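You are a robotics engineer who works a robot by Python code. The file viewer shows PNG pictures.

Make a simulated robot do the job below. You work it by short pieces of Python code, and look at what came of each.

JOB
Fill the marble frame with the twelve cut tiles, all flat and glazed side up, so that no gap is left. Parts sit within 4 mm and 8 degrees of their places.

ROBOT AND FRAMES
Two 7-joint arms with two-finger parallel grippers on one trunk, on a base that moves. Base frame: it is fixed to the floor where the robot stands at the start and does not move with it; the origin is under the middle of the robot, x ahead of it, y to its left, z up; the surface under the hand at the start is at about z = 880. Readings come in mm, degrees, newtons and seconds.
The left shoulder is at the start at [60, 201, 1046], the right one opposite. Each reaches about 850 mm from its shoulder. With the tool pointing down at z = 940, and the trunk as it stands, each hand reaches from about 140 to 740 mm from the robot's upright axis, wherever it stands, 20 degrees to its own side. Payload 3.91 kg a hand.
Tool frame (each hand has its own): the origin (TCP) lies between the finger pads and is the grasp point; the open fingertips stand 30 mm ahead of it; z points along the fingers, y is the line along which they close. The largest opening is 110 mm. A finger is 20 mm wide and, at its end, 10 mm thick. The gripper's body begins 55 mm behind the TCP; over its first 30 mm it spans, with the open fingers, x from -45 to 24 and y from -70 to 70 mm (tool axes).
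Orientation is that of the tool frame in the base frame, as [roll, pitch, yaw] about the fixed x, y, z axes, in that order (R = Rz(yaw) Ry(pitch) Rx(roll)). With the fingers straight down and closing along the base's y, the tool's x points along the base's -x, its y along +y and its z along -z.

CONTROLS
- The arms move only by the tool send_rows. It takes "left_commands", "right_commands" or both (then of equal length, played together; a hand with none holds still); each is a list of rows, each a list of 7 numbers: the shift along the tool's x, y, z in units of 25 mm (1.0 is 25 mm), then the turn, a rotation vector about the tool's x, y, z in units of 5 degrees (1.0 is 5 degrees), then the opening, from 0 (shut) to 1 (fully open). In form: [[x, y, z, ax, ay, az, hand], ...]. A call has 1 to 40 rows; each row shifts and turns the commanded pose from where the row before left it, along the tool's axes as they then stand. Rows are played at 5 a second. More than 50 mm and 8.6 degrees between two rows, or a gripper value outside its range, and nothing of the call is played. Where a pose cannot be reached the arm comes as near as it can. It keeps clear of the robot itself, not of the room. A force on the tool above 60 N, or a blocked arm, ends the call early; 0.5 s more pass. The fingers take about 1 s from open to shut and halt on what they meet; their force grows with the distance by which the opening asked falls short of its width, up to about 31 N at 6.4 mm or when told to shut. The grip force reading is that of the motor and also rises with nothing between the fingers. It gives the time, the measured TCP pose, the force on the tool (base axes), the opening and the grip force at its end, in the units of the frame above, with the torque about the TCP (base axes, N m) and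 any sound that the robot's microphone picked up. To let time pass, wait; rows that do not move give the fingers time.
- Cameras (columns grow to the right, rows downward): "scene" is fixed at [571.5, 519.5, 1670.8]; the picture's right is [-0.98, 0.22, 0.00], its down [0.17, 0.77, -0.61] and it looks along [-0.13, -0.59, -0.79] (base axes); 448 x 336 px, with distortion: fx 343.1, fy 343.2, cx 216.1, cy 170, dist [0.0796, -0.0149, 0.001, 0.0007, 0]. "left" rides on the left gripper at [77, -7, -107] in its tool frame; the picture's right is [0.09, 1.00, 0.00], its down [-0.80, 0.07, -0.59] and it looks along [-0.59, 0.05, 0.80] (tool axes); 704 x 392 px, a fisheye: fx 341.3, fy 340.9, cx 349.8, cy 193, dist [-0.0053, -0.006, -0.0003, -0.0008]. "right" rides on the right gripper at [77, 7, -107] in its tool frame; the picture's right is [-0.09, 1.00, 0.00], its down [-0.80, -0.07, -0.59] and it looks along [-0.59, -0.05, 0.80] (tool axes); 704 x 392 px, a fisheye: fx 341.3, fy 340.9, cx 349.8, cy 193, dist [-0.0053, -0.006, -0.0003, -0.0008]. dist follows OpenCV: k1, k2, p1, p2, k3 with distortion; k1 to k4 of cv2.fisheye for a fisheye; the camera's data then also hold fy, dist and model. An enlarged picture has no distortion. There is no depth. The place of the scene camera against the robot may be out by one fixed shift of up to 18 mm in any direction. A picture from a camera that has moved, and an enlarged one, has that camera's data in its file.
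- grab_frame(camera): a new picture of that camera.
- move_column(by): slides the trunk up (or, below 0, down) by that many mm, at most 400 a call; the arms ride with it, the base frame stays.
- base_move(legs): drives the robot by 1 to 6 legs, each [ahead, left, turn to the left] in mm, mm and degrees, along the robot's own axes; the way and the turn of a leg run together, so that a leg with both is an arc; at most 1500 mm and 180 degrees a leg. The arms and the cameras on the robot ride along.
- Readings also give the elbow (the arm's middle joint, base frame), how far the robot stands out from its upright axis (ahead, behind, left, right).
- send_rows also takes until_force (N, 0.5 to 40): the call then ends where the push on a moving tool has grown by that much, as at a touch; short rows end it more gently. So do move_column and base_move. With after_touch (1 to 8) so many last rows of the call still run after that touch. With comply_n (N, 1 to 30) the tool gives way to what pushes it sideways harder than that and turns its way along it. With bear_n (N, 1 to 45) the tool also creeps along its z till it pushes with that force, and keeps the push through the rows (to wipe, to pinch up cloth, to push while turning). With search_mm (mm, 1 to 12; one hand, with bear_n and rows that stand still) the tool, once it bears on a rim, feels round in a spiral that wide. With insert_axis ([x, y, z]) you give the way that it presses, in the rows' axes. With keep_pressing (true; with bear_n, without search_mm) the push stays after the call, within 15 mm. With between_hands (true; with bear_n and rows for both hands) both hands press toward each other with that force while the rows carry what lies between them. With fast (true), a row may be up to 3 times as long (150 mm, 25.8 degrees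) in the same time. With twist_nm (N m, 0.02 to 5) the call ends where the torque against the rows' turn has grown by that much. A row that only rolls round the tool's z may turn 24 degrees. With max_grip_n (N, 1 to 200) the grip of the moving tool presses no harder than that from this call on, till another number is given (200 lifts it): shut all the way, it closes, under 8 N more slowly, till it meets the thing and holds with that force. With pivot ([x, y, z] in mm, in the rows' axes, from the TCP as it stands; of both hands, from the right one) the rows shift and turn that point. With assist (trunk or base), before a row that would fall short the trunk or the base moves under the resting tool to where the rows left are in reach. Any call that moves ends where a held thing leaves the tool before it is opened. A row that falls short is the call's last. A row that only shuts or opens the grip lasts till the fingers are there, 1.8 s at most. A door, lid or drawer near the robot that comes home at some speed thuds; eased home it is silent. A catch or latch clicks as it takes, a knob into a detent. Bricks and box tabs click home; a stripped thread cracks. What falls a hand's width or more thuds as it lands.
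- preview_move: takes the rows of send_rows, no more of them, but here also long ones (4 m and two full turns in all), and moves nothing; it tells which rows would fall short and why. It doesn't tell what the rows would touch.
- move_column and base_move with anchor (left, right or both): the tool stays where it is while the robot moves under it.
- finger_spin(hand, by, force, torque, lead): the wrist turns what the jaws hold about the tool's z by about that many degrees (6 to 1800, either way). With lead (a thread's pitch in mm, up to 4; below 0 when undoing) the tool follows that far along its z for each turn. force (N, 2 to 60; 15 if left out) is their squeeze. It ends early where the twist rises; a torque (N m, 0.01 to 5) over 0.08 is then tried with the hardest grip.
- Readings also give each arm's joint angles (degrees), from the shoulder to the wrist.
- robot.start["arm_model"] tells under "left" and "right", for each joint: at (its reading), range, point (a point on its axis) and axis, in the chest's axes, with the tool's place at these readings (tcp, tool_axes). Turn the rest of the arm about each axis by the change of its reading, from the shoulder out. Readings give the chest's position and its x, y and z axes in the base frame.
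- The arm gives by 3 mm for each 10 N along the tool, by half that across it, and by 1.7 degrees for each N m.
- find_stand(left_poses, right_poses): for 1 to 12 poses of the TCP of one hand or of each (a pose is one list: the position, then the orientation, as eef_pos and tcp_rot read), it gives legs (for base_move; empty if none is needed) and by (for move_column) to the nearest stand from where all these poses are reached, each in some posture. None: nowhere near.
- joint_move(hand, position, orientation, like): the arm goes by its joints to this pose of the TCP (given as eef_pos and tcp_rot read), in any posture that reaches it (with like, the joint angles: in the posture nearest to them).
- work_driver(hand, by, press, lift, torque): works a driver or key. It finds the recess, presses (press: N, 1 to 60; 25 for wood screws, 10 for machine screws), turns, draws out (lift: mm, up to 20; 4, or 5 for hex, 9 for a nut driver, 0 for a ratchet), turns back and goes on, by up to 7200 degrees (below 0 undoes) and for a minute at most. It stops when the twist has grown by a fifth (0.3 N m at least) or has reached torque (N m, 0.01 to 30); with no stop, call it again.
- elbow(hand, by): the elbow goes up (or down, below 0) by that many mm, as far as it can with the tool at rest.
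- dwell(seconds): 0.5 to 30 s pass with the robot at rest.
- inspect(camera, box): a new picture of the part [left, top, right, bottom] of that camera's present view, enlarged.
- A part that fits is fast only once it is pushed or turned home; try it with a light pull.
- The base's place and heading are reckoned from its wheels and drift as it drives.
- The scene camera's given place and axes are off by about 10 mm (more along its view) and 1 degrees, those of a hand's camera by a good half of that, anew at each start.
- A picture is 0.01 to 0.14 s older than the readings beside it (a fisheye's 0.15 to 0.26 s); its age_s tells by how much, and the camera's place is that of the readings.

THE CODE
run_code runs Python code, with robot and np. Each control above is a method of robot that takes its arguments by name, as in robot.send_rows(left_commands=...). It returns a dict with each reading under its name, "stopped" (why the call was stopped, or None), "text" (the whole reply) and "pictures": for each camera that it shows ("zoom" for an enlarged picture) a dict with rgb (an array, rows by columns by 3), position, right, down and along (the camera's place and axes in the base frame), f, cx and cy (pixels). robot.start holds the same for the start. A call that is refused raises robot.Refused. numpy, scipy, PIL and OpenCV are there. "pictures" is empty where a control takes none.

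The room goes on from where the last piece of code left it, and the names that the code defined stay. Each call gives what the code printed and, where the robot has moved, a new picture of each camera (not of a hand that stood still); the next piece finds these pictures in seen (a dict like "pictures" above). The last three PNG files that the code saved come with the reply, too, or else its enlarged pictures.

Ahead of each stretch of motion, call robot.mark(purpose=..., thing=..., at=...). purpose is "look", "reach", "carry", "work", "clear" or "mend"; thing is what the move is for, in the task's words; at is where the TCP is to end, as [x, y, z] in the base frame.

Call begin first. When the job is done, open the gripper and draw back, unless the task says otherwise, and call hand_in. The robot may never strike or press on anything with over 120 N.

Request:
begin()

```text
The code runs in /workdir/runs/start0.
clock: 0.0
left_eef_pos: [432.0, 107.6, 1153.5]
left_tcp_rot: [180.0, -0.1, -180.0]
left_contact_force: [0.5, 0.5, -0.6]
left_torque: [-0.02, 0.0, 0.0]
left_width: 110.1
left_gripper_force: 0.0
left_joint angles: [-34.3, 19.6, -8.8, 81.0, -15.1, 88.5, 27.4]
left_elbow: [151.6, 250.9, 1366.1]
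right_eef_pos: [393.5, -211.7, 1163.0]
right_tcp_rot: [-180.0, 0.0, 179.9]
right_contact_force: [0.6, 0.3, 0.2]
right_torque: [-0.03, -0.02, 0.0]
right_width: 110.0
right_gripper_force: 0.1
right_joint angles: [-2.8, 6.3, 16.1, 89.2, -20.7, 91.4, 19.7]
right_elbow: [96.3, -315.3, 1361.9]
trunk travel left (down, up): [-490.0, 100.0]
robot x, y, heading: [-1.1, -2.7, 0.2]
stands out: [483.0, 287.0, 322.0, 388.0]
chest position: [2.4, 0.8, 1046.5]
chest axes: [[1.0, 0.0, -0.0015], [0.0, 1.0, 0.0003], [0.0015, -0.0003, 1.0]]
at 0 s; pictures: scene, right, left
```

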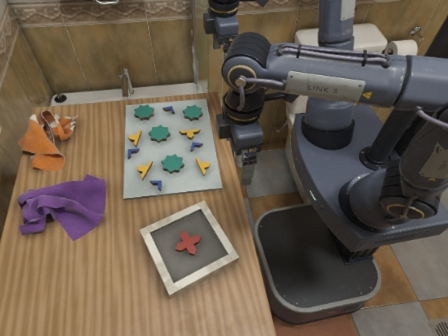

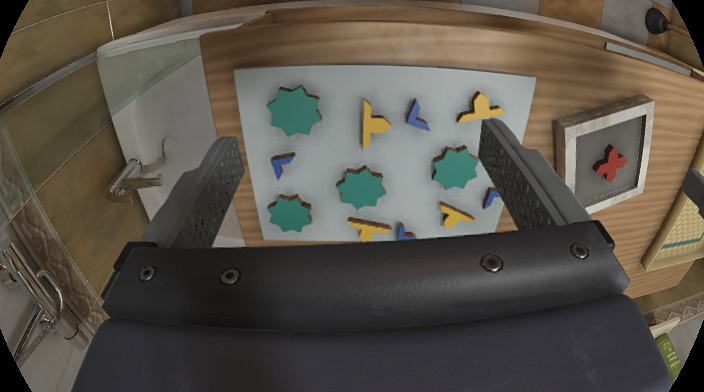

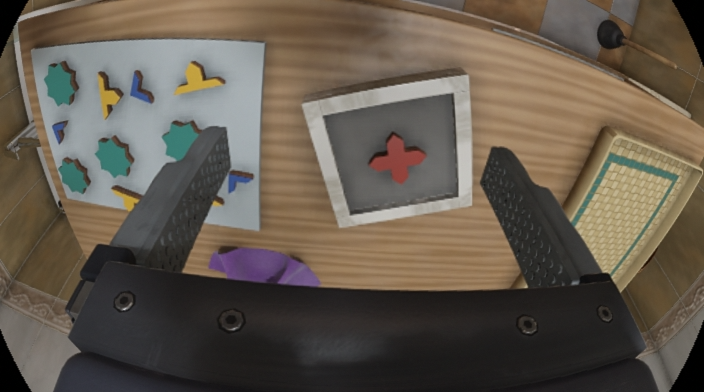

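```python
import cv2, pickle
from PIL import Image
print(robot.start.keys())
for k,p in robot.start['pictures'].items():
    print(k,{a:(b if a!='rgb' else b.shape) for a,b in p.items()})
print(robot.start['arm_model'])
z1=robot.inspect(camera='scene',box=[115,90,235,200])
z2=robot.inspect(camera='scene',box=[130,190,250,300])
z3=robot.inspect(camera='left',box=[290,55,490,240])
for z in (z1,z2,z3):
    print(z['text'])
    print({a:(b if a!='rgb' else b.shape) for a,b in z['pictures']['zoom'].items()})
```

```text
dict_keys(['stopped', 'text', 'clock', 'left_eef_pos', 'left_tcp_rot', 'left_contact_force', 'left_torque', 'left_width', 'left_gripper_force', 'left_joint angles', 'left_elbow', 'right_eef_pos', 'right_tcp_rot', 'right_contact_force', 'right_torque', 'right_width', 'right_gripper_force', 'right_joint angles', 'right_elbow', 'trunk travel left (down, up)', 'robot x, y, heading', 'stands out', 'chest position', 'chest axes', 'pictures', 'arm_model'])
scene {'position': array([ 571.5,  519.5, 1670.8]), 'right': array([-0.9759,  0.218 ,  0.    ]), 'down': array([ 0.173 ,  0.7743, -0.6087]), 'along': array([-0.1327, -0.594 , -0.7934]), 'f': 343.1, 'cx': 216.1, 'cy': 170.0, 'fy': 343.2, 'dist': array([ 0.0796, -0.0149,  0.001 ,  0.0007,  0.    ]), 'model': 'radial', 'age_s': 0.042, 'rgb': (336, 448, 3)}
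right {'position': array([ 315.7, -204. , 1270.1]), 'right': array([8.97e-02, 9.96e-01, 1.00e-04]), 'down': array([ 0.8011, -0.0721,  0.5943]), 'along': array([ 0.5918, -0.0532, -0.8043]), 'f': 341.3, 'cx': 349.8, 'cy': 193.0, 'fy': 340.9, 'dist': array([-0.0053, -0.006 , -0.0003, -0.0008]), 'model': 'fisheye', 'age_s': 0.198, 'rgb': (392, 704, 3)}
left {'position': array([ 356.9,  100.3, 1259.5]), 'right': array([-8.91e-02,  9.96e-01,  3.00e-04]), 'down': array([0.8014, 0.0715, 0.5939]), 'along': array([ 0.5914,  0.0532, -0.8046]), 'f': 341.3, 'cx': 349.8, 'cy': 193.0, 'fy': 340.9, 'dist': array([-0.0053, -0.006 , -0.0003, -0.0008]), 'model': 'fisheye', 'age_s': 0.2, 'rgb': (392, 704, 3)}
{'left': {'at': [-34.29, 19.63, -8.77, 81.04, -15.07, 88.52, 27.37], 'range': [[-129.0, 129.0], [-84.0, 118.0], [-147.0, 147.0], [2.0, 152.0], [-164.0, 164.0], [-115.0, 115.0], [-172.0, 172.0]], 'point': [[58.7, 146.5, -150.9], [58.5, 201.7, 0.3], [86.5, 216.5, 96.6], [151.8, 250.8, 321.4], [240.5, 205.0, 319.0], [428.8, 107.5, 313.9], [429.0, 107.4, 243.9]], 'axis': [[-0.0014, 0.3432, 0.9393], [0.5639, 0.776, -0.2827], [-0.2762, -0.1454, -0.9501], [0.4385, 0.8605, -0.2592], [-0.8878, 0.4596, 0.0238], [0.4598, 0.888, 0.0007], [-0.0021, 0.0003, 1.0]], 'slides': [False, False, False, False, False, False, False], 'tcp': [429.3, 107.4, 108.9], 'tool_axes': [[-1.0, 0.0, -0.0021], [0.0, 1.0, -0.0003], [0.0021, -0.0003, -1.0]]}, 'right': {'at': [-2.83, 6.33, 16.09, 89.19, -20.68, 91.36, 19.7], 'range': [[-129.0, 129.0], [-84.0, 118.0], [-147.0, 147.0], [2.0, 152.0], [-164.0, 164.0], [-115.0, 115.0], [-172.0, 172.0]], 'point': [[58.7, -146.0, -150.8], [58.5, -201.1, 0.4], [69.5, -235.1, 95.3], [95.2, -314.5, 316.7], [189.2, -281.0, 319.3], [389.0, -209.7, 324.8], [389.2, -209.7, 254.8]], 'axis':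 [[0.0014, 0.3426, -0.9395], [-0.0498, 0.9383, 0.3421], [0.1087, -0.3354, 0.9358], [-0.323, 0.8784, 0.3524], [0.9416, 0.3358, 0.0261], [-0.3359, 0.9419, -0.0008], [0.0025, 0.0001, -1.0]], 'slides': [False, False, False, False, False, False, False], 'tcp': [389.5, -209.7, 119.8], 'tool_axes': [[-1.0, 0.0014, -0.0025], [0.0014, 1.0, 0.0001], [0.0025, 0.0001, -1.0]]}}
3.04 times; it has an f, cx and cy of its own
{'position': array([ 571.5,  519.5, 1670.8]), 'right': array([-0.9759,  0.218 ,  0.    ]), 'down': array([ 0.173 ,  0.7743, -0.6087]), 'along': array([-0.1327, -0.594 , -0.7934]), 'f': 1041.4, 'cx': 347.8, 'cy': 241.8, 'age_s': 0.042, 'rgb': (333, 448, 3)}
3.07 times; it has an f, cx and cy of its own
{'position': array([ 571.5,  519.5, 1670.8]), 'right': array([-0.9759,  0.218 ,  0.    ]), 'down': array([ 0.173 ,  0.7743, -0.6087]), 'along': array([-0.1327, -0.594 , -0.7934]), 'f': 1052.2, 'cx': 303.4, 'cy': -61.1, 'age_s': 0.042, 'rgb': (333, 448, 3)}
3.16 times; it has an f, cx and cy of its own
{'position': array([ 356.9,  100.3, 1259.5]), 'right': array([-8.91e-02,  9.96e-01,  3.00e-04]), 'down': array([0.8014, 0.0715, 0.5939]), 'along': array([ 0.5914,  0.0532, -0.8046]), 'f': 1079.2, 'cx': 202.4, 'cy': 519.4, 'age_s': 0.2, 'rgb': (704, 704, 3)}
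at 0 s; pictures: 002_zoom.png, 003_zoom.png, 004_zoom.png
```

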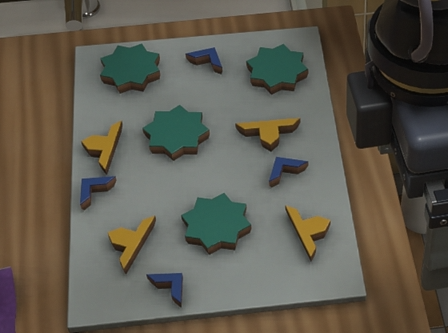

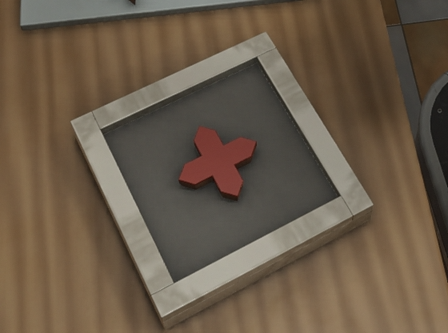

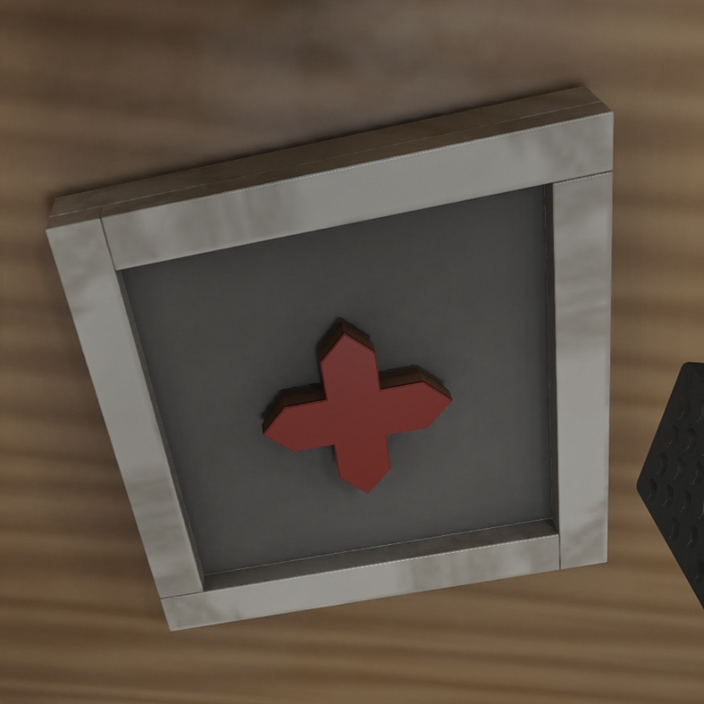

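```python
from scipy.spatial.transform import Rotation as Rot
def proj(p,P):
    P=np.asarray(P,float); d=P-p['position']
    x=d@p['right']; y=d@p['down']; z=d@p['along']
    m=p.get('model',None); fx=p['f']; fy=p.get('fy',fx)
    if m=='fisheye':
        r=np.hypot(x,y); th=np.arctan2(r,z); k=p['dist']
        td=th*(1+k[0]*th**2+k[1]*th**4+k[2]*th**6+k[3]*th**8)
        s=td/np.maximum(r,1e-9); u=x*s; v=y*s
    elif m=='radial':
        a=x/z;b=y/z;r2=a*a+b*b;k=p['dist']
        s=1+k[0]*r2+k[1]*r2**2+k[4]*r2**3
        u=a*s+2*k[2]*a*b+k[3]*(r2+2*a*a); v=b*s+k[2]*(r2+2*b*b)+2*k[3]*a*b
    else:
        u=x/z; v=y/z
    return np.stack([u*fx+p['cx'],v*fy+p['cy']],-1)
def ray(p,uv):
    uv=np.asarray(uv,float); m=p.get('model',None); fx=p['f']; fy=p.get('fy',fx)
    u=(uv[...,0]-p['cx'])/fx; v=(uv[...,1]-p['cy'])/fy
    if m=='fisheye':
        td=np.hypot(u,v); th=td.copy(); k=p['dist']
        for _ in range(10): th=td/(1+k[0]*th**2+k[1]*th**4+k[2]*th**6+k[3]*th**8)
        s=np.sin(th)/np.maximum(td,1e-9); x=u*s;y=v*s;z=np.cos(th)
    elif m=='radial':
        a=u.copy();b=v.copy();k=p['dist']
        for _ in range(15):
            r2=a*a+b*b; s=1+k[0]*r2+k[1]*r2**2+k[4]*r2**3
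            a,b=(u-2*k[2]*a*b-k[3]*(r2+2*a*a))/s,(v-k[2]*(r2+2*b*b)-2*k[3]*a*b)/s
        x,y,z=a,b,np.ones_like(a)
    else: x,y,z=u,v,np.ones_like(u)
    d=x[...,None]*p['right']+y[...,None]*p['down']+z[...,None]*p['along']
    return d/np.linalg.norm(d,axis=-1,keepdims=True)
def onz(p,uv,z):
    d=ray(p,uv); t=(z-p['position'][2])/d[...,2]
    return p['position']+d*t[...,None]
def top(p,x0,x1,y0,y1,z,s=3):
    # image: columns = +y, rows = +x (as seen from the hand cameras at start)
    xs=np.arange(x0,x1,1/s); ys=np.arange(y0,y1,1/s)
    X,Y=np.meshgrid(xs,ys,indexing='ij')
    uv=proj(p,np.stack([X,Y,np.full_like(X,z)],-1)).astype(np.float32)
    return cv2.remap(p['rgb'],uv[...,0],uv[...,1],cv2.INTER_CUBIC)
def save(im,n): Image.fromarray(im).save(n)
def tri(obs):
    A=np.zeros((3,3));b=np.zeros(3)
    for p,uv in obs:
        d=ray(p,np.array(uv,float)); M=np.eye(3)-np.outer(d,d); A+=M; b+=M@p['position']
    X=np.linalg.solve(A,b)
    return X,[np.round(proj(p,X)-uv,1) for p,uv in obs]
Z=lambda c,b: robot.inspect(camera=c,box=[int(v) for v in b])['pictures']['zoom']
S0=robot.start['pictures']
zs1=z1['pictures']['zoom'];zs2=z2['pictures']['zoom'];zl=z3['pictures']['zoom']
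zr1=Z('right',[245,70,405,245]); zr2=Z('right',[375,70,535,245]); zl2=Z('left',[30,40,270,230])
```

```text
at 0 s; pictures: 005_zoom.png, 006_zoom.png, 007_zoom.png
```

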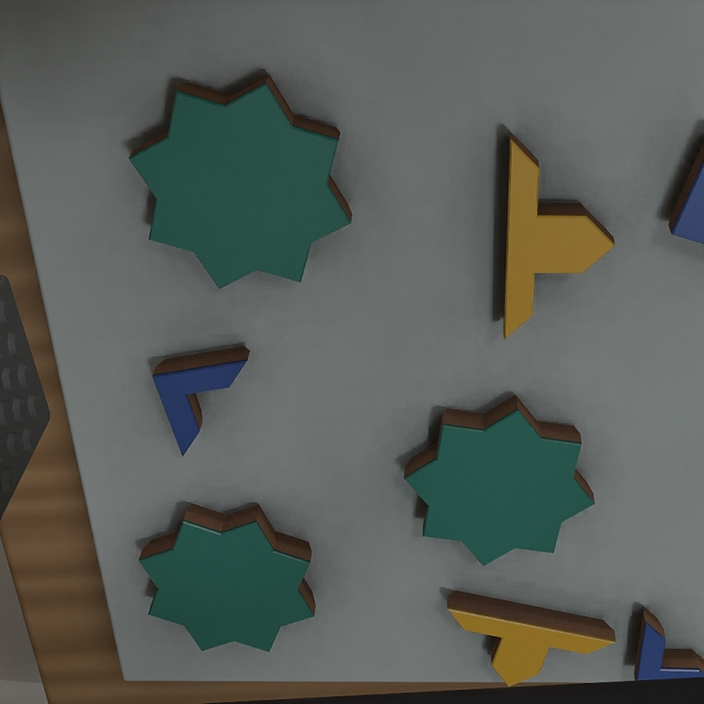

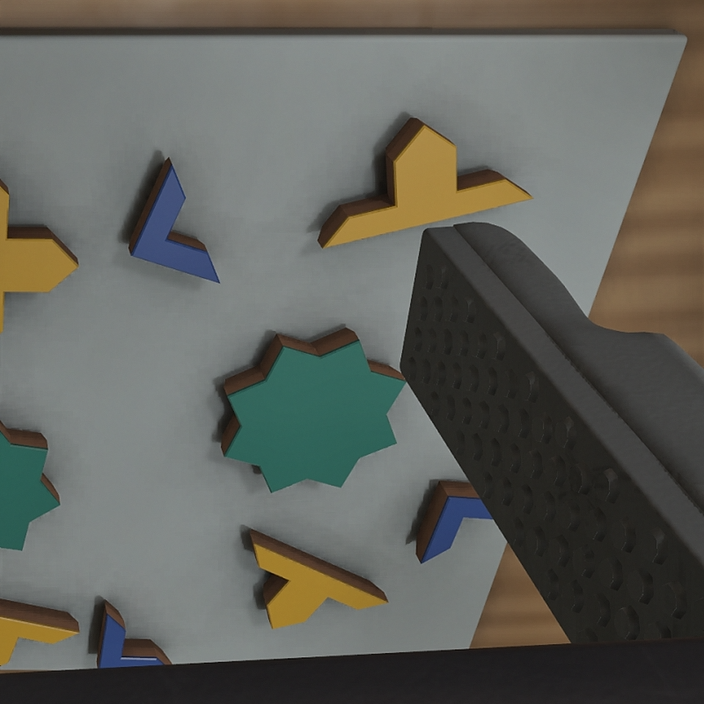

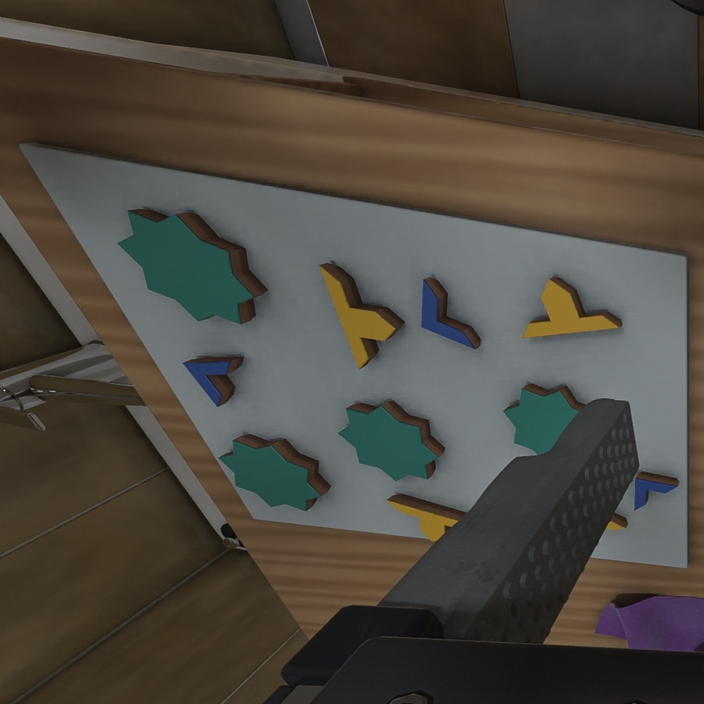

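```python
for n,o in dict(y1=[(zr2,(325,247)),(zl2,(523,337))],y2=[(zr2,(532,197)),(zl2,(619,326))],y3=[(zr2,(424,123)),(zl2,(549,278))],
  b1=[(zr2,(132,254)),(zl2,(422,326))],b2=[(zr2,(220,283)),(zl2,(474,349))],b3=[(zr1,(153,375)),(zl2,(183,363))],yy=[(zr1,(505,339)),(zl2,(360,367))],
  mat=[(zr2,(688,37)),(zl2,(686,257))],
  y1s=[(zr2,(325,247)),(zs1,(286,206))],b1s=[(zr2,(132,254)),(zs1,(275,157))],
  f1=[(zl,(612,113)),(zs2,(373,205))],f2=[(zl,(47,231)),(zs2,(266,32))],f3=[(zl,(171,630)),(zs2,(71,121))],f4=[(zl,(607,562)),(zs2,(162,318))],
  c1=[(zl,(345,331)),(zs2,(257,143))],c2=[(zl,(452,401)),(zs2,(237,195))],c3=[(zl,(367,493)),(zs2,(179,179))],c4=[(zl,(263,433)),(zs2,(201,126))]).items():
    X,e=tri(o); print(n,X.round(1),e)
save(top(S0['right'],380,740,-400,-20,893,2),'a.png')
save(top(S0['scene'],380,740,-400,260,893,1.5),'b.png')
save(top(zl,420,700,20,300,900,3),'c.png')
```

```text
y1 [488.2 -91.3 913.4] [array([-0.1,  1.5]), array([ 0.1, -0.8])]
y2 [476.6 -27.5 912.1] [array([ 0.2, -1.3]), array([-0. ,  0.5])]
y3 [449.4 -65.8 913.5] [array([-0. ,  0.2]), array([ 0. , -0.2])]
b1 [ 485.2 -153.9  915. ] [array([-0.2,  4.1]), array([ 0.1, -2.2])]
b2 [ 498.  -124.9  915. ] [array([-0.2,  3.7]), array([ 0.1, -1.9])]
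b3 [ 521.4 -320.   917.5] [array([ 0.3, 12. ]), array([ 0.2, -5.9])]
yy [ 517.4 -206.4  914.7] [array([-0.1,  5.2]), array([ 0.2, -2.5])]
mat [434.4  16.  897.8] [array([ 1.2, -4.5]), array([-0.2,  2. ])]
y1s [489.3 -94.5 918.6] [array([-6.2, 12.5]), array([4.3, 1.7])]
b1s [ 487.6 -156.6  918.2] [array([-7.2, 16. ]), array([5.2, 2.4])]
f1 [445.1 224.8 934. ] [array([-19.1,  23.5]), array([10.5,  2.8])]
f2 [495.3  58.7 930.1] [array([-13.4,  13.7]), array([5.9, 4.5])]
f3 [659.8 109.4 933.6] [array([-12.6,  11.3]), array([6.2, 6.6])]
f4 [609.4 274.9 935.2] [array([-15.4,  14.6]), array([10.2,  5.9])]
c1 [520.8 158.1 933.9] [array([-14.8,  15.9]), array([8.1, 4.7])]
c2 [542.9 198.4 937.3] [array([-16.1,  16.7]), array([9.4, 5.3])]
c3 [583.7 176.4 936.6] [array([-14.2,  14. ]), array([8.1, 5.7])]
c4 [561.3 135.6 935.5] [array([-13.2,  13.1]), array([6.9, 5.2])]
at 0 s; pictures: a.png, b.png, c.png
```

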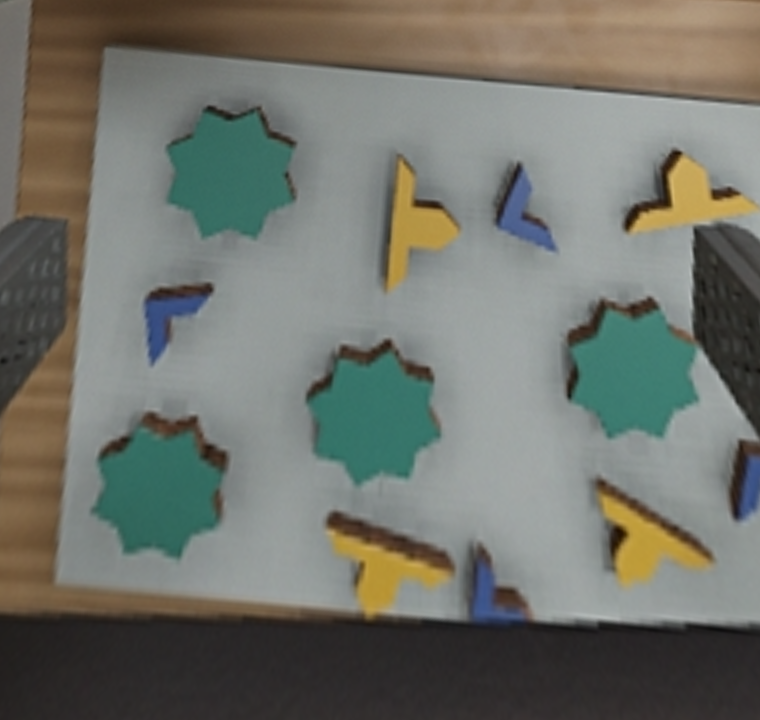

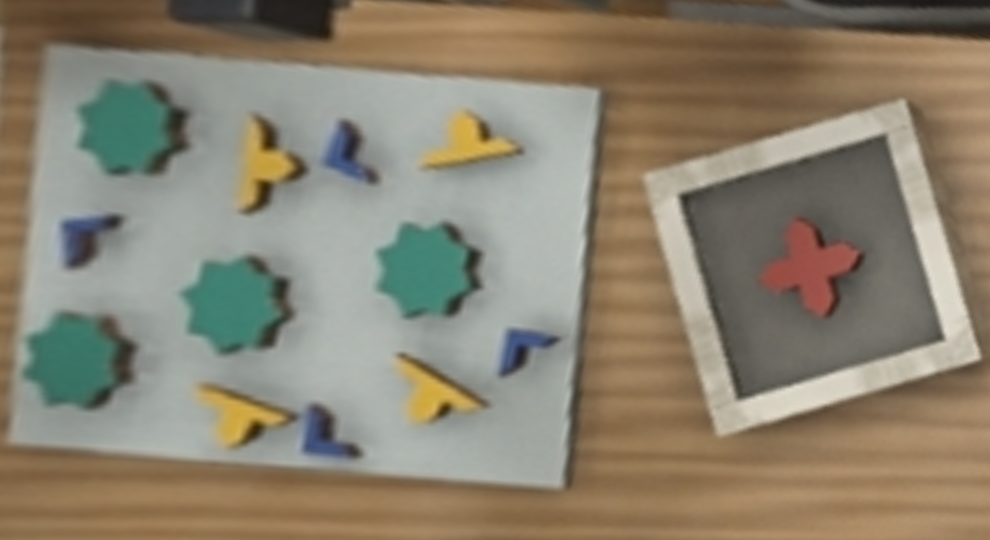

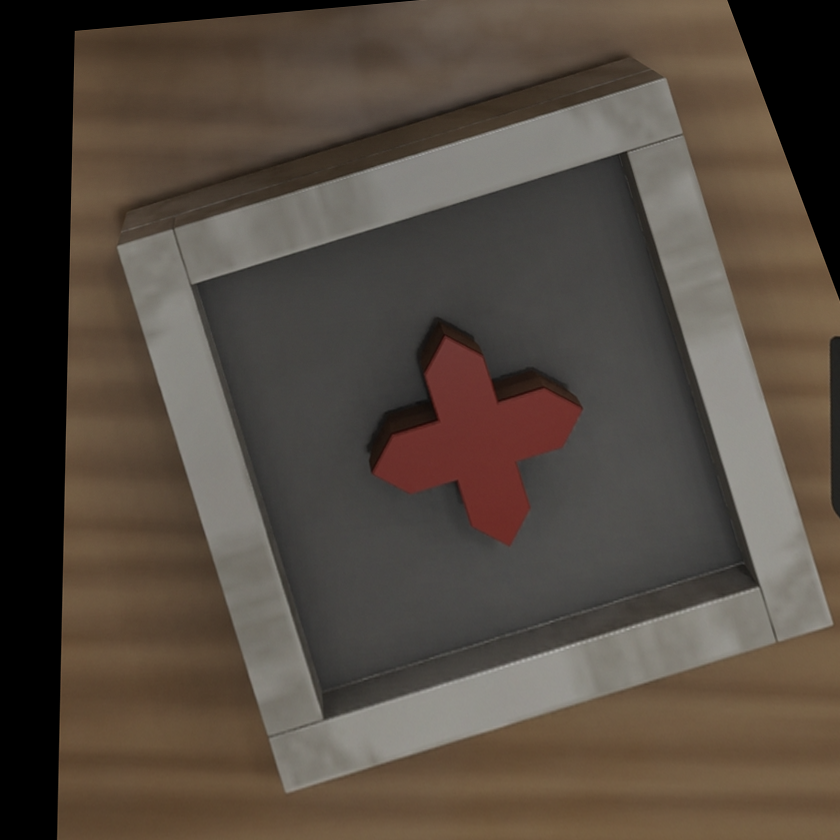

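```python
print(tri([(S0['left'],(610,35)),(S0['right'],(656,20))]))
for uv in [(252,215),(272,305),(330,322),(380,280),(300,205)]:
    print(uv,[onz(S0['scene'],np.array(uv,float),z).round() for z in (150,250,300)])
for uv in [(217,90),(245,210),(275,335)]:
    print(uv,onz(S0['scene'],np.array(uv,float),895).round())
za=Z('left',[350,110,450,210]); zb=Z('left',[390,130,520,235]); zc=Z('right',[180,120,270,210])
```

```text
(array([ 342.39928186, 1123.55166732,  121.26006405]), [array([-1.8,  2.5]), array([ 1.2, -2.5])])
(252, 215) [array([ 202., -299.,  150.]), array([ 227., -245.,  250.]), array([ 239., -219.,  300.])]
(272, 305) [array([243., 137., 150.]), array([265., 162., 250.]), array([276., 175., 300.])]
(330, 322) [array([ 33., 248., 150.]), array([ 68., 266., 250.]), array([ 86., 275., 300.])]
(380, 280) [array([-253.,  132.,  150.]), array([-199.,  158.,  250.]), array([-172.,  170.,  300.])]
(300, 205) [array([ -55., -303.,  150.]), array([ -14., -249.,  250.]), array([   7., -222.,  300.])]
(217, 90) [ 363. -401.  895.]
(245, 210) [397.  84. 895.]
(275, 335) [417. 381. 895.]
at 0 s; pictures: 008_zoom.png, 009_zoom.png, 010_zoom.png
```

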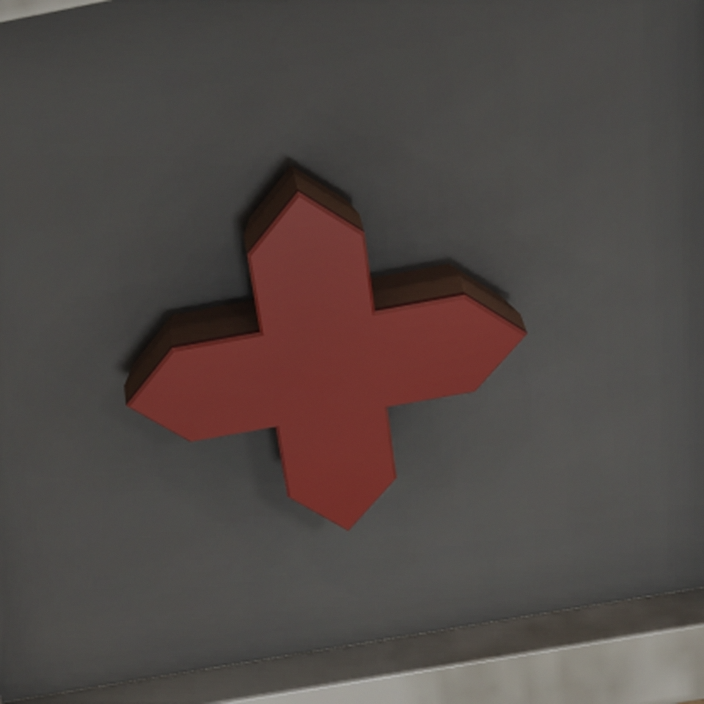

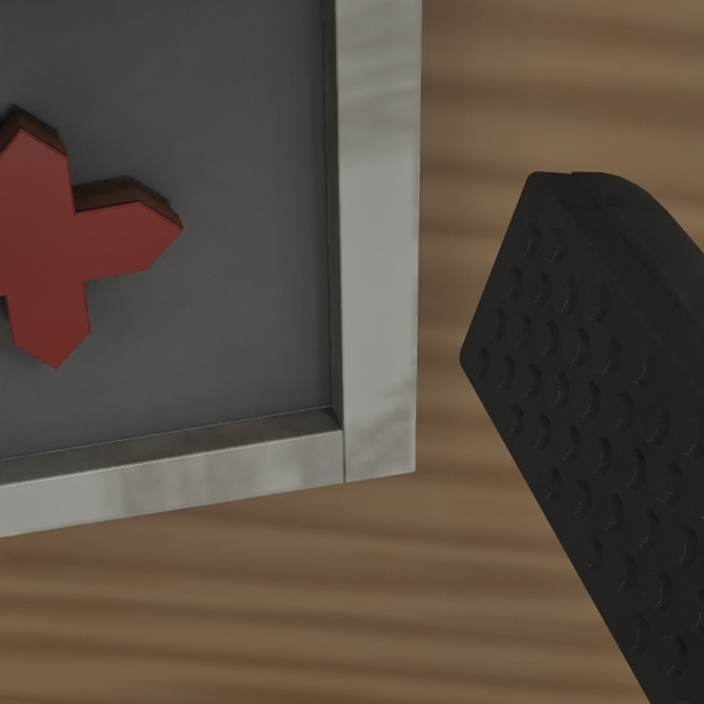

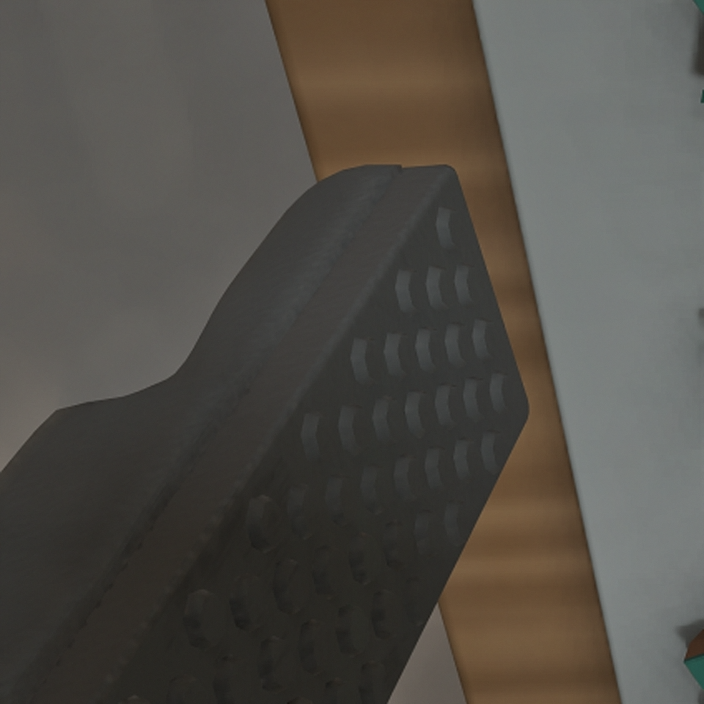

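```python
from scipy.optimize import least_squares
def height(p,uvt,uvb,zt):
    T=onz(p,np.array(uvt,float),zt)
    r=least_squares(lambda h: proj(p,T-[0,0,h[0]])-uvb,[10]); return T.round(1),r.x.round(2),r.fun.round(1)
print('cross',height(za,(299,192),(291,158),915),height(za,(465,294),(452,260),915),height(za,(172,348),(170,313),915))
print('wall',height(zb,(343,430),(331,406),915), height(zl,(612,113),(584,86),915), height(zl,(47,231),(55,198),915))
print('tile',height(zr2,(325,247),(318,236),910),height(zr1,(245,361),(249,345),910),height(zr1,(447,610),(451,590),910))
def pose(r,h='right'):
    return np.array(r[h+'_eef_pos'],float),Rot.from_euler('xyz',r[h+'_tcp_rot'],degrees=True).as_matrix()
P0,R0=pose(robot.start)
zd=Z('right',[450,100,540,190])
for sx in (10,-10):
    print(proj(zc,P0+R0@[sx,-55,30]),proj(zd,P0+R0@[sx,55,30]))
print(robot.start['right_eef_pos'],robot.start['right_tcp_rot'])
g=robot.grab_frame(camera='right'); print(g.keys(), g['text'], g['pictures']['right']['position'])
```

```text
cross (array([524.5, 165.6, 915. ]), array([12.7]), array([ 0.2, -0.1])) (array([541.1, 197.2, 915. ]), array([12.28]), array([ 1.6, -0.5])) (array([556.1, 148.6, 915. ]), array([12.08]), array([-2. ,  0.2]))
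wall (array([604.7, 266. , 915. ]), array([11.]), array([ 1.3, -0.6])) (array([442.6, 235.8, 915. ]), array([30.68]), array([-0.1,  0.1])) (array([496.4,  61.2, 915. ]), array([30.16]), array([1.9, 0.6]))
tile (array([489.3, -90.3, 910. ]), array([8.65]), array([ 0.1, -0. ])) (array([ 518.7, -290.6,  910. ]), array([10.32]), array([0.1, 0. ])) (array([ 631.1, -235.5,  910. ]), array([11.46]), array([-3.8, -0. ]))
[417.55637524 227.29754582] [117.61432785 261.24144737]
[499.83924414 466.99148751] [ 85.40585469 499.29655495]
[393.5, -211.7, 1163.0] [-180.0, 0.0, 179.9]
dict_keys(['stopped', 'text', 'taken', 'pictures']) taken [ 315.7 -204.  1270.1]
at 0 s; pictures: 011_zoom.png
```

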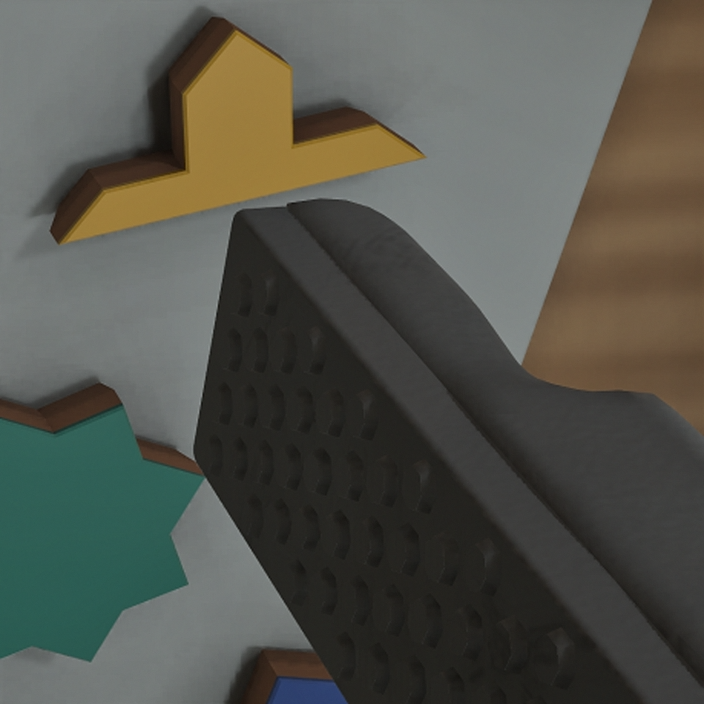

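```python
def Rpsi(psi): return Rot.from_euler('xyz',[180,0,180+psi],degrees=True).as_matrix()
def p6(x,y,z,psi): return [x,y,z,180,0,((180+psi+180)%360)-180]
ps=[p6(468,-65,930,10),p6(590,-310,935,0),p6(645,-160,935,0),p6(645,135,945,17),p6(595,255,945,17),p6(540,245,945,-73),p6(460,-280,935,0),p6(485,-190,930,85),p6(595,255,1020,17)]
print(robot.find_stand(right_poses=ps)['text'])
def mkrows(P,R,pts,ws):
    rows=[]
    for (Q,S),w in zip(pts,ws):
        d=R.T@(Q-P); a=Rot.from_matrix(R.T@S).as_rotvec(degrees=True)
        rows.append([*map(float,d/25),*map(float,a/5),float(np.clip(w/110,0,1))]); P,R=Q,S
    return rows
def ease(n): 
    t=np.arange(1,n+1)/n; return (1-np.cos(np.pi*t))/2
PL,RL=pose(robot.start,'left')
tg=np.array([330,300,1165.])
rowsL=mkrows(PL,RL,[(PL+(tg-PL)*s,RL) for s in ease(9)],[110]*9)
print(robot.preview_move(left_commands=rowsL)['text'])
```

```text
legs: [[75.0, 150.0, 0.0], [0.0, 0.0, 15.0]]
by: 0.0
every row is in reach
at 0 s; pictures: scene
```

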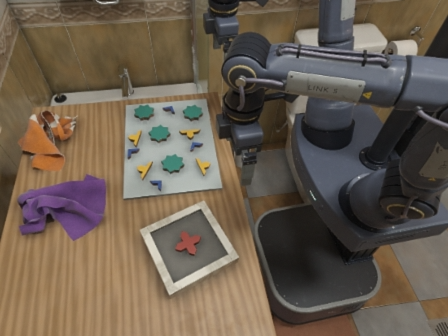

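```python
AM=robot.start['arm_model']['right']
q0=np.array(AM['at']);rng_=np.array(AM['range']);pt=np.array(AM['point']);ax=np.array(AM['axis']);ax/=np.linalg.norm(ax,axis=1)[:,None]
def fk(q,all=False):
    R=np.eye(3);t=np.zeros(3);J=[]
    for i in range(7):
        J.append(R@pt[i]+t)
        Ri=Rot.from_rotvec(ax[i]*np.radians(q[i]-q0[i])).as_matrix()
        t=R@(pt[i]-Ri@pt[i])+t; R=R@Ri
    out=(R@np.array(AM['tcp'])+t,R@np.array(AM['tool_axes']).T)
    return out+(np.array(J),) if all else out
def ik(P,R,base,qi=q0):
    B=Rot.from_euler('z',base[2],degrees=True).as_matrix(); c=np.array([base[0]+2.4,base[1]+.8,1046.5+base[3]])
    Pc=B.T@(P-c);Rc=B.T@R
    def f(q):
        p,r=fk(q); return np.r_[p-Pc,3*Rot.from_matrix(Rc.T@r).as_rotvec(degrees=True),0.01*(q-qi)[:6]]
    r=least_squares(f,qi,bounds=(rng_[:,0]+3,rng_[:,1]-3))
    return r.x,np.linalg.norm(r.fun[:6])
for base in [(50,165,0,0),(75,150,15,0),(60,190,10,0)]:
    print(base)
    for p in ps:
        q,e=ik(np.array(p[:3],float),Rot.from_euler('xyz',p[3:],degrees=True).as_matrix(),base); print(p[:3],q.round(),round(e,1),fk(q,True)[2][3].round())
for p in ps:
    pp=list(p);pp[0]-=60;pp[1]-=190
    print(p,robot.find_stand(right_poses=[pp])['text'].replace('\n',' '))
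```

```text
(50, 165, 0, 0)
[468, -65, 930] [  7.  24.   9. 111. -31.  51.  13.] 0.0 [ 192. -324.  286.]
[590, -310, 935] [ 27.  42.   3.  61. -21.  70. -19.] 0.0 [ 260. -383.  202.]
[645, -160, 935] [ 12.  47.   6.  62. -26.  70.   1.] 0.0 [ 299. -330.  200.]
[645, 135, 945] [-14.  59.  12.  57. -30.  74.  16.] 0.0 [ 340. -193.  188.]
[595, 255, 945] [-26.  64.  15.  56. -31.  75.  29.] 0.0 [ 332. -127.  184.]
[540, 245, 945] [-25.  56.  17.  73. -33.  69. 126.] 0.0 [ 313. -153.  217.]
[460, -280, 935] [ 27.  22.  -3.  96. -20.  54. -19.] 0.0 [ 169. -363.  276.]
[485, -190, 930] [ 19.  23.   2. 101. -26.  53. -87.] 0.0 [ 184. -348.  278.]
[595, 255, 1020] [-29.  61.  15.  49. -29.  85.  27.] 0.0 [ 317. -125.  204.]
(75, 150, 15, 0)
[468, -65, 930] [ 16.   8.   1. 126. -28.  45.  10.] 0.0 [ 103. -328.  311.]
[590, -310, 935] [ 41.  27.  -6.  79. -13.  60. -26.] 0.0 [ 173. -399.  249.]
[645, -160, 935] [ 26.  30.   0.  83. -21.  60.  -1.] 0.0 [ 209. -371.  251.]
[645, 135, 945] [ -1.  43.  11.  80. -31.  65.  23.] 0.0 [ 288. -281.  236.]
[595, 255, 945] [-14.  50.  15.  77. -32.  67.  38.] 0.0 [ 309. -219.  227.]
[540, 245, 945] [-14.  44.  17.  90. -34.  62. 136.] 0.0 [ 285. -232.  249.]
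[460, -280, 935] [ 38.   9. -17. 108. -12.  48. -32.] 0.0 [ 100. -346.  303.]
[485, -190, 930] [ 29.   9. -10. 115. -20.  46. -95.] 0.0 [ 103. -339.  306.]
[595, 255, 1020] [-16.  45.  16.  71. -30.  77.  36.] 0.0 [ 288. -222.  248.]
(60, 190, 10, 0)
[468, -65, 930] [ 17.  13.   1. 119. -27.  47.   3.] 0.0 [ 129. -334.  303.]
[590, -310, 935] [ 40.  35.  -2.  66. -15.  66. -27.] 0.0 [ 205. -413.  220.]
[645, -160, 935] [ 25.  36.   2.  72. -22.  65.  -5.] 0.0 [ 240. -374.  227.]
[645, 135, 945] [ -2.  46.  11.  74. -30.  67.  17.] 0.0 [ 301. -273.  225.]
[595, 255, 945] [-14.  51.  15.  75. -32.  68.  33.] 0.0 [ 314. -214.  222.]
[540, 245, 945] [-14.  45.  17.  88. -34.  63. 129.] 0.0 [ 289. -231.  246.]
[460, -280, 935] [ 38.  16. -12.  98. -12.  52. -33.] 0.0 [ 130. -366.  287.]
[485, -190, 930] [ 29.  15.  -7. 106. -19.  49. -99.] 0.0 [ 134. -353.  293.]
[595, 255, 1020] [-16.  47.  16.  68. -30.  78.  31.] 0.0 [ 294. -216.  243.]
[468, -65, 930, 180, 0, -170] legs: [] by: 0.0
[590, -310, 935, 180, 0, -180] legs: [[75.0, 0.0, 0.0]] by: 0.0
[645, -160, 935, 180, 0, -180] legs: [[75.0, 0.0, 0.0]] by: 0.0
[645, 135, 945, 180, 0, -163] legs: [[75.0, 0.0, 0.0]] by: 0.0
[595, 255, 945, 180, 0, -163] legs: [[0.0, 75.0, 0.0]] by: 0.0
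[540, 245, 945, 180, 0, 107] legs: [] by: 100.0
[460, -280, 935, 180, 0, -180] legs: [] by: 0.0
[485, -190, 930, 180, 0, -95] legs: [] by: 0.0
[595, 255, 1020, 180, 0, -163] legs: [[75.0, 75.0, 0.0]] by: 0.0
at 0 s; pictures: scene
```

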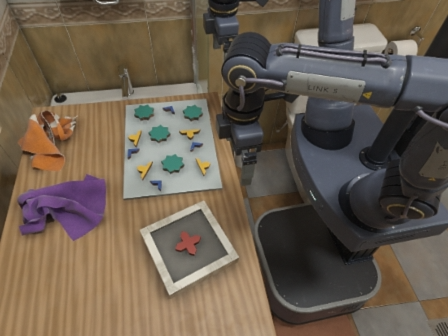

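```python
for base in [(60,170,0),(55,170,8)]:
  print(base)
  B=Rot.from_euler('z',base[2],degrees=True).as_matrix()
  for p in [ps[1],ps[2],ps[3],ps[4],ps[5],ps[8]]:
    Q=B.T@(np.array(p[:3],float)-[base[0],base[1],0]); S=B.T@Rot.from_euler('xyz',p[3:],degrees=True).as_matrix()
    print(p,robot.preview_move(right_commands=mkrows(P0,R0,[(P0,R0),(Q,S)],[110,110]),left_commands=mkrows(PL,RL,[(tg,RL),(tg,RL)],[110,110]))['text'])
```

```text
(60, 170, 0)
[590, -310, 935, 180, 0, -180] every row is in reach
[645, -160, 935, 180, 0, -180] every row is in reach
[645, 135, 945, 180, 0, -163] every row is in reach
[595, 255, 945, 180, 0, -163] every row is in reach
[540, 245, 945, 180, 0, 107] every row is in reach
[595, 255, 1020, 180, 0, -163] every row is in reach
(55, 170, 8)
[590, -310, 935, 180, 0, -180] every row is in reach
[645, -160, 935, 180, 0, -180] every row is in reach
[645, 135, 945, 180, 0, -163] every row is in reach
[595, 255, 945, 180, 0, -163] every row is in reach
[540, 245, 945, 180, 0, 107] every row is in reach
[595, 255, 1020, 180, 0, -163] every row is in reach
at 0 s; pictures: scene
```

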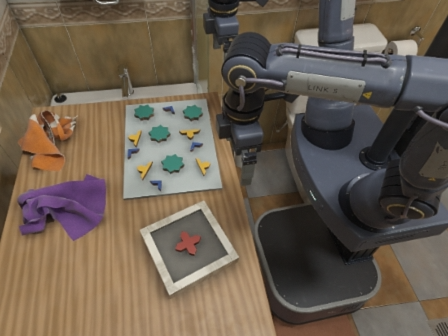

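```python
robot.mark(purpose='clear',thing='left hand out of the way of the marble frame',at=[330,300,1165])
r=robot.send_rows(left_commands=rowsL); print(r['stopped'],r['left_eef_pos'],r['right_eef_pos'])
robot.mark(purpose='reach',thing='cut tiles',at=[449,-37,1163])
r=robot.base_move(legs=[[55,175,0]]); print(r['text'])
last=r
```

```text
None [330.4, 298.3, 1163.8] [393.7, -211.2, 1163.4]
clock: 4.7
left_eef_pos: [384.4, 467.9, 1164.9]
left_tcp_rot: [180.0, -0.2, 179.9]
left_contact_force: [0.3, 0.6, 0.1]
left_torque: [-0.01, 0.0, 0.03]
left_width: 110.1
left_gripper_force: 0.0
left_joint angles: [-23.4, -7.5, -16.5, 96.6, -22.1, 93.0, 6.5]
left_elbow: [69.9, 501.1, 1353.8]
right_eef_pos: [445.5, -40.3, 1164.3]
right_tcp_rot: [-180.0, -0.1, 179.8]
right_contact_force: [0.2, 0.1, -0.2]
right_torque: [-0.02, 0.01, 0.03]
right_width: 110.0
right_gripper_force: 0.1
right_joint angles: [-2.8, 6.5, 16.1, 89.0, -20.7, 91.5, 19.7]
right_elbow: [150.8, -144.3, 1362.6]
trunk travel left (down, up): [-490.0, 100.0]
robot x, y, heading: [48.6, 169.9, 0.1]
stands out: [441.0, 287.0, 399.0, 387.0]
chest position: [54.3, 171.4, 1044.8]
chest axes: [[1.0, -0.0024, -0.0012], [0.0024, 1.0, -0.0004], [0.0012, 0.0004, 1.0]]
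at 5 s; pictures: scene, right, left
```

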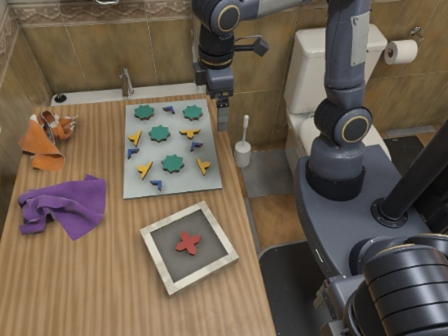

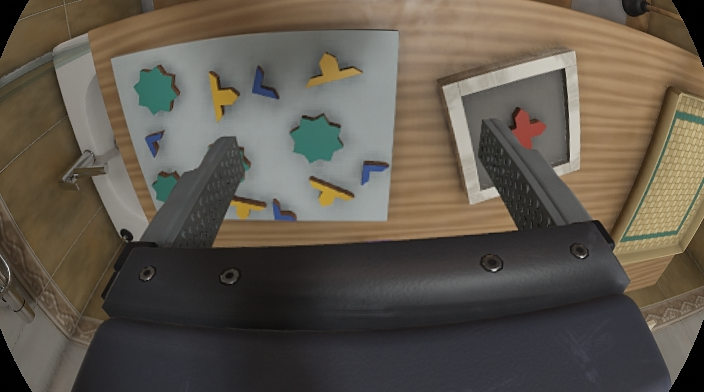

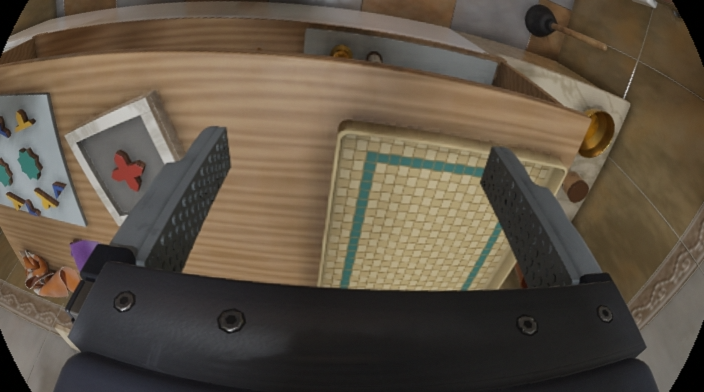

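```python
from scipy import ndimage as ndi
def inset(V,d):
    V=np.array(V,float);n=len(V);E=np.roll(V,-1,0)-V;E/=np.linalg.norm(E,axis=1)[:,None]
    N=np.c_[E[:,1],-E[:,0]]; c=(N*V).sum(1)-d
    Np=np.roll(N,1,0);cp=np.roll(c,1);det=Np[:,0]*N[:,1]-Np[:,1]*N[:,0]
    return np.c_[(cp*N[:,1]-c*Np[:,1])/det,(Np[:,0]*c-N[:,0]*cp)/det]
def shape(k,R=35.,d=.75):
    a=R*(1-.5**.5);b=R*.5**.5
    if k=='S':
        t=np.arange(16)*np.pi/8;rr=np.where(np.arange(16)%2==0,R,R*0.765367);V=np.c_[rr*np.cos(t),rr*np.sin(t)]
    if k=='Y': V=[(0,-R),(a,-b),(a,-a),(b,-a),(R,0),(b,a),(a,a),(a,b),(0,R)]
    if k=='B': V=[(0,0),(R,0),(b,a),(a,a),(a,b),(0,R)]
    if k=='C':
        V=[];
        for i in range(4): V+= [rot2(90*i)@v for v in [(b,-a),(R,0),(b,a),(a,a)]]
    return inset(V,d)
def rot2(a): a=np.radians(a);return np.array([[np.cos(a),-np.sin(a)],[np.sin(a),np.cos(a)]])
def place(V,x,y,a,z): W=V@rot2(a).T+[x,y]; return np.c_[W,np.full(len(W),z)]
def cmask(im,k):
    h=cv2.cvtColor(im,cv2.COLOR_RGB2HSV).astype(int);H,S,V=h[...,0],h[...,1],h[...,2]
    if k=='S': return (H>65)&(H<95)&(S>90)&(V>30)
    if k=='Y': return (H>=17)&(H<30)&(S>120)&(V>80)
    if k=='B': return (H>105)&(H<125)&(S>80)&(V>40)
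    if k=='C': return ((H<5)|(H>172))&(S>110)&(V>60)
def coarse(p,k,x,y,z):
    T=top(p,x-60,x+60,y-60,y+60,z,2);m=cmask(T,k).astype(np.float32)
    best=None
    for a in np.arange(0,45 if k=='S' else 360,1.5):
        V=shape(k)@rot2(a).T; t=np.zeros((161,161),np.float32)
        cv2.fillPoly(t,[np.round((V[:,::-1]*2+80)*16).astype(np.int32)],1,shift=4)
        c=cv2.matchTemplate(np.pad(m,20),t,cv2.TM_CCOEFF_NORMED);_,v,_,l=cv2.minMaxLoc(c)
        if best is None or v>best[0]: best=(v,x-60+(l[1]+60)/2,y-60+(l[0]+60)/2,a)
    return best
V1=last['pictures']['right'] if 'right' in last['pictures'] else seen['right']
g0=dict(Y1=(480,-60),Y2=(485,-203),Y3=(612,-82),Y4=(638,-203),B1=(485,-154),B2=(521,-320),B3=(590,-40),B4=(655,-160),S1=(458,-280),S2=(550,-85),S3=(570,-212),S4=(605,-315))
for n,(x,y) in g0.items():
    print(n,np.round(coarse(S0['right'],n[0],x,y,910),2),np.round(coarse(V1,n[0],x,y,910),2),np.round(coarse(zs1,n[0],x,y,925),2))
ze=Z('right',[280,40,400,215]); zf=Z('right',[430,40,590,215]); zg=Z('right',[120,50,300,225])
```

```text
Y1 [  0.92 482.5  -60.5  189.  ] [  0.92 480.5  -61.   189.  ] [  0.95 490.   -61.   190.5 ]
Y2 [   0.94  483.   -205.     82.5 ] [   0.95  481.5  -204.5    85.5 ] [   0.96  491.5  -205.     85.5 ]
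Y3 [  0.95 626.   -77.5  328.5 ] [  0.95 622.5  -79.5  327.  ] [  0.96 629.5  -79.5  328.5 ]
Y4 [   0.93  638.   -205.    340.5 ] [   0.88  634.   -205.    339.  ] [   0.96  642.   -205.5   340.5 ]
B1 [   0.91  486.5  -155.5    69.  ] [   0.91  482.5  -156.     66.  ] [   0.94  492.5  -156.     67.5 ]
B2 [   0.93  519.5  -323.      4.5 ] [   0.93  516.5  -322.5     4.5 ] [   0.94  528.   -323.5     7.5 ]
B3 [  0.83 594.   -35.5  351.  ] [  0.94 590.5  -38.   351.  ] [  0.94 596.5  -38.   351.  ]
B4 [   0.87  675.5  -168.     82.5 ] [   0.89  670.5  -169.     82.5 ] [   0.93  677.   -169.     82.5 ]
S1 [   0.91  460.   -282.     21.  ] [   0.9  457.  -281.    21. ] [   0.9  468.  -281.    21. ]
S2 [  0.92 555.   -89.    24.  ] [  0.91 551.5  -90.5   21.  ] [  0.91 559.5  -90.    21.  ]
S3 [   0.93  576.5  -213.     33.  ] [ 8.000e-02  5.510e+02 -1.905e+02  7.500e+00] [   0.92  582.   -213.5    33.  ]
S4 [   0.91  612.   -316.     13.5 ] [ 5.40e-01  6.06e+02 -3.20e+02  7.50e+00] [   0.91  617.5  -315.5    13.5 ]
at 5 s; pictures: 042_zoom.png, 043_zoom.png, 044_zoom.png
```

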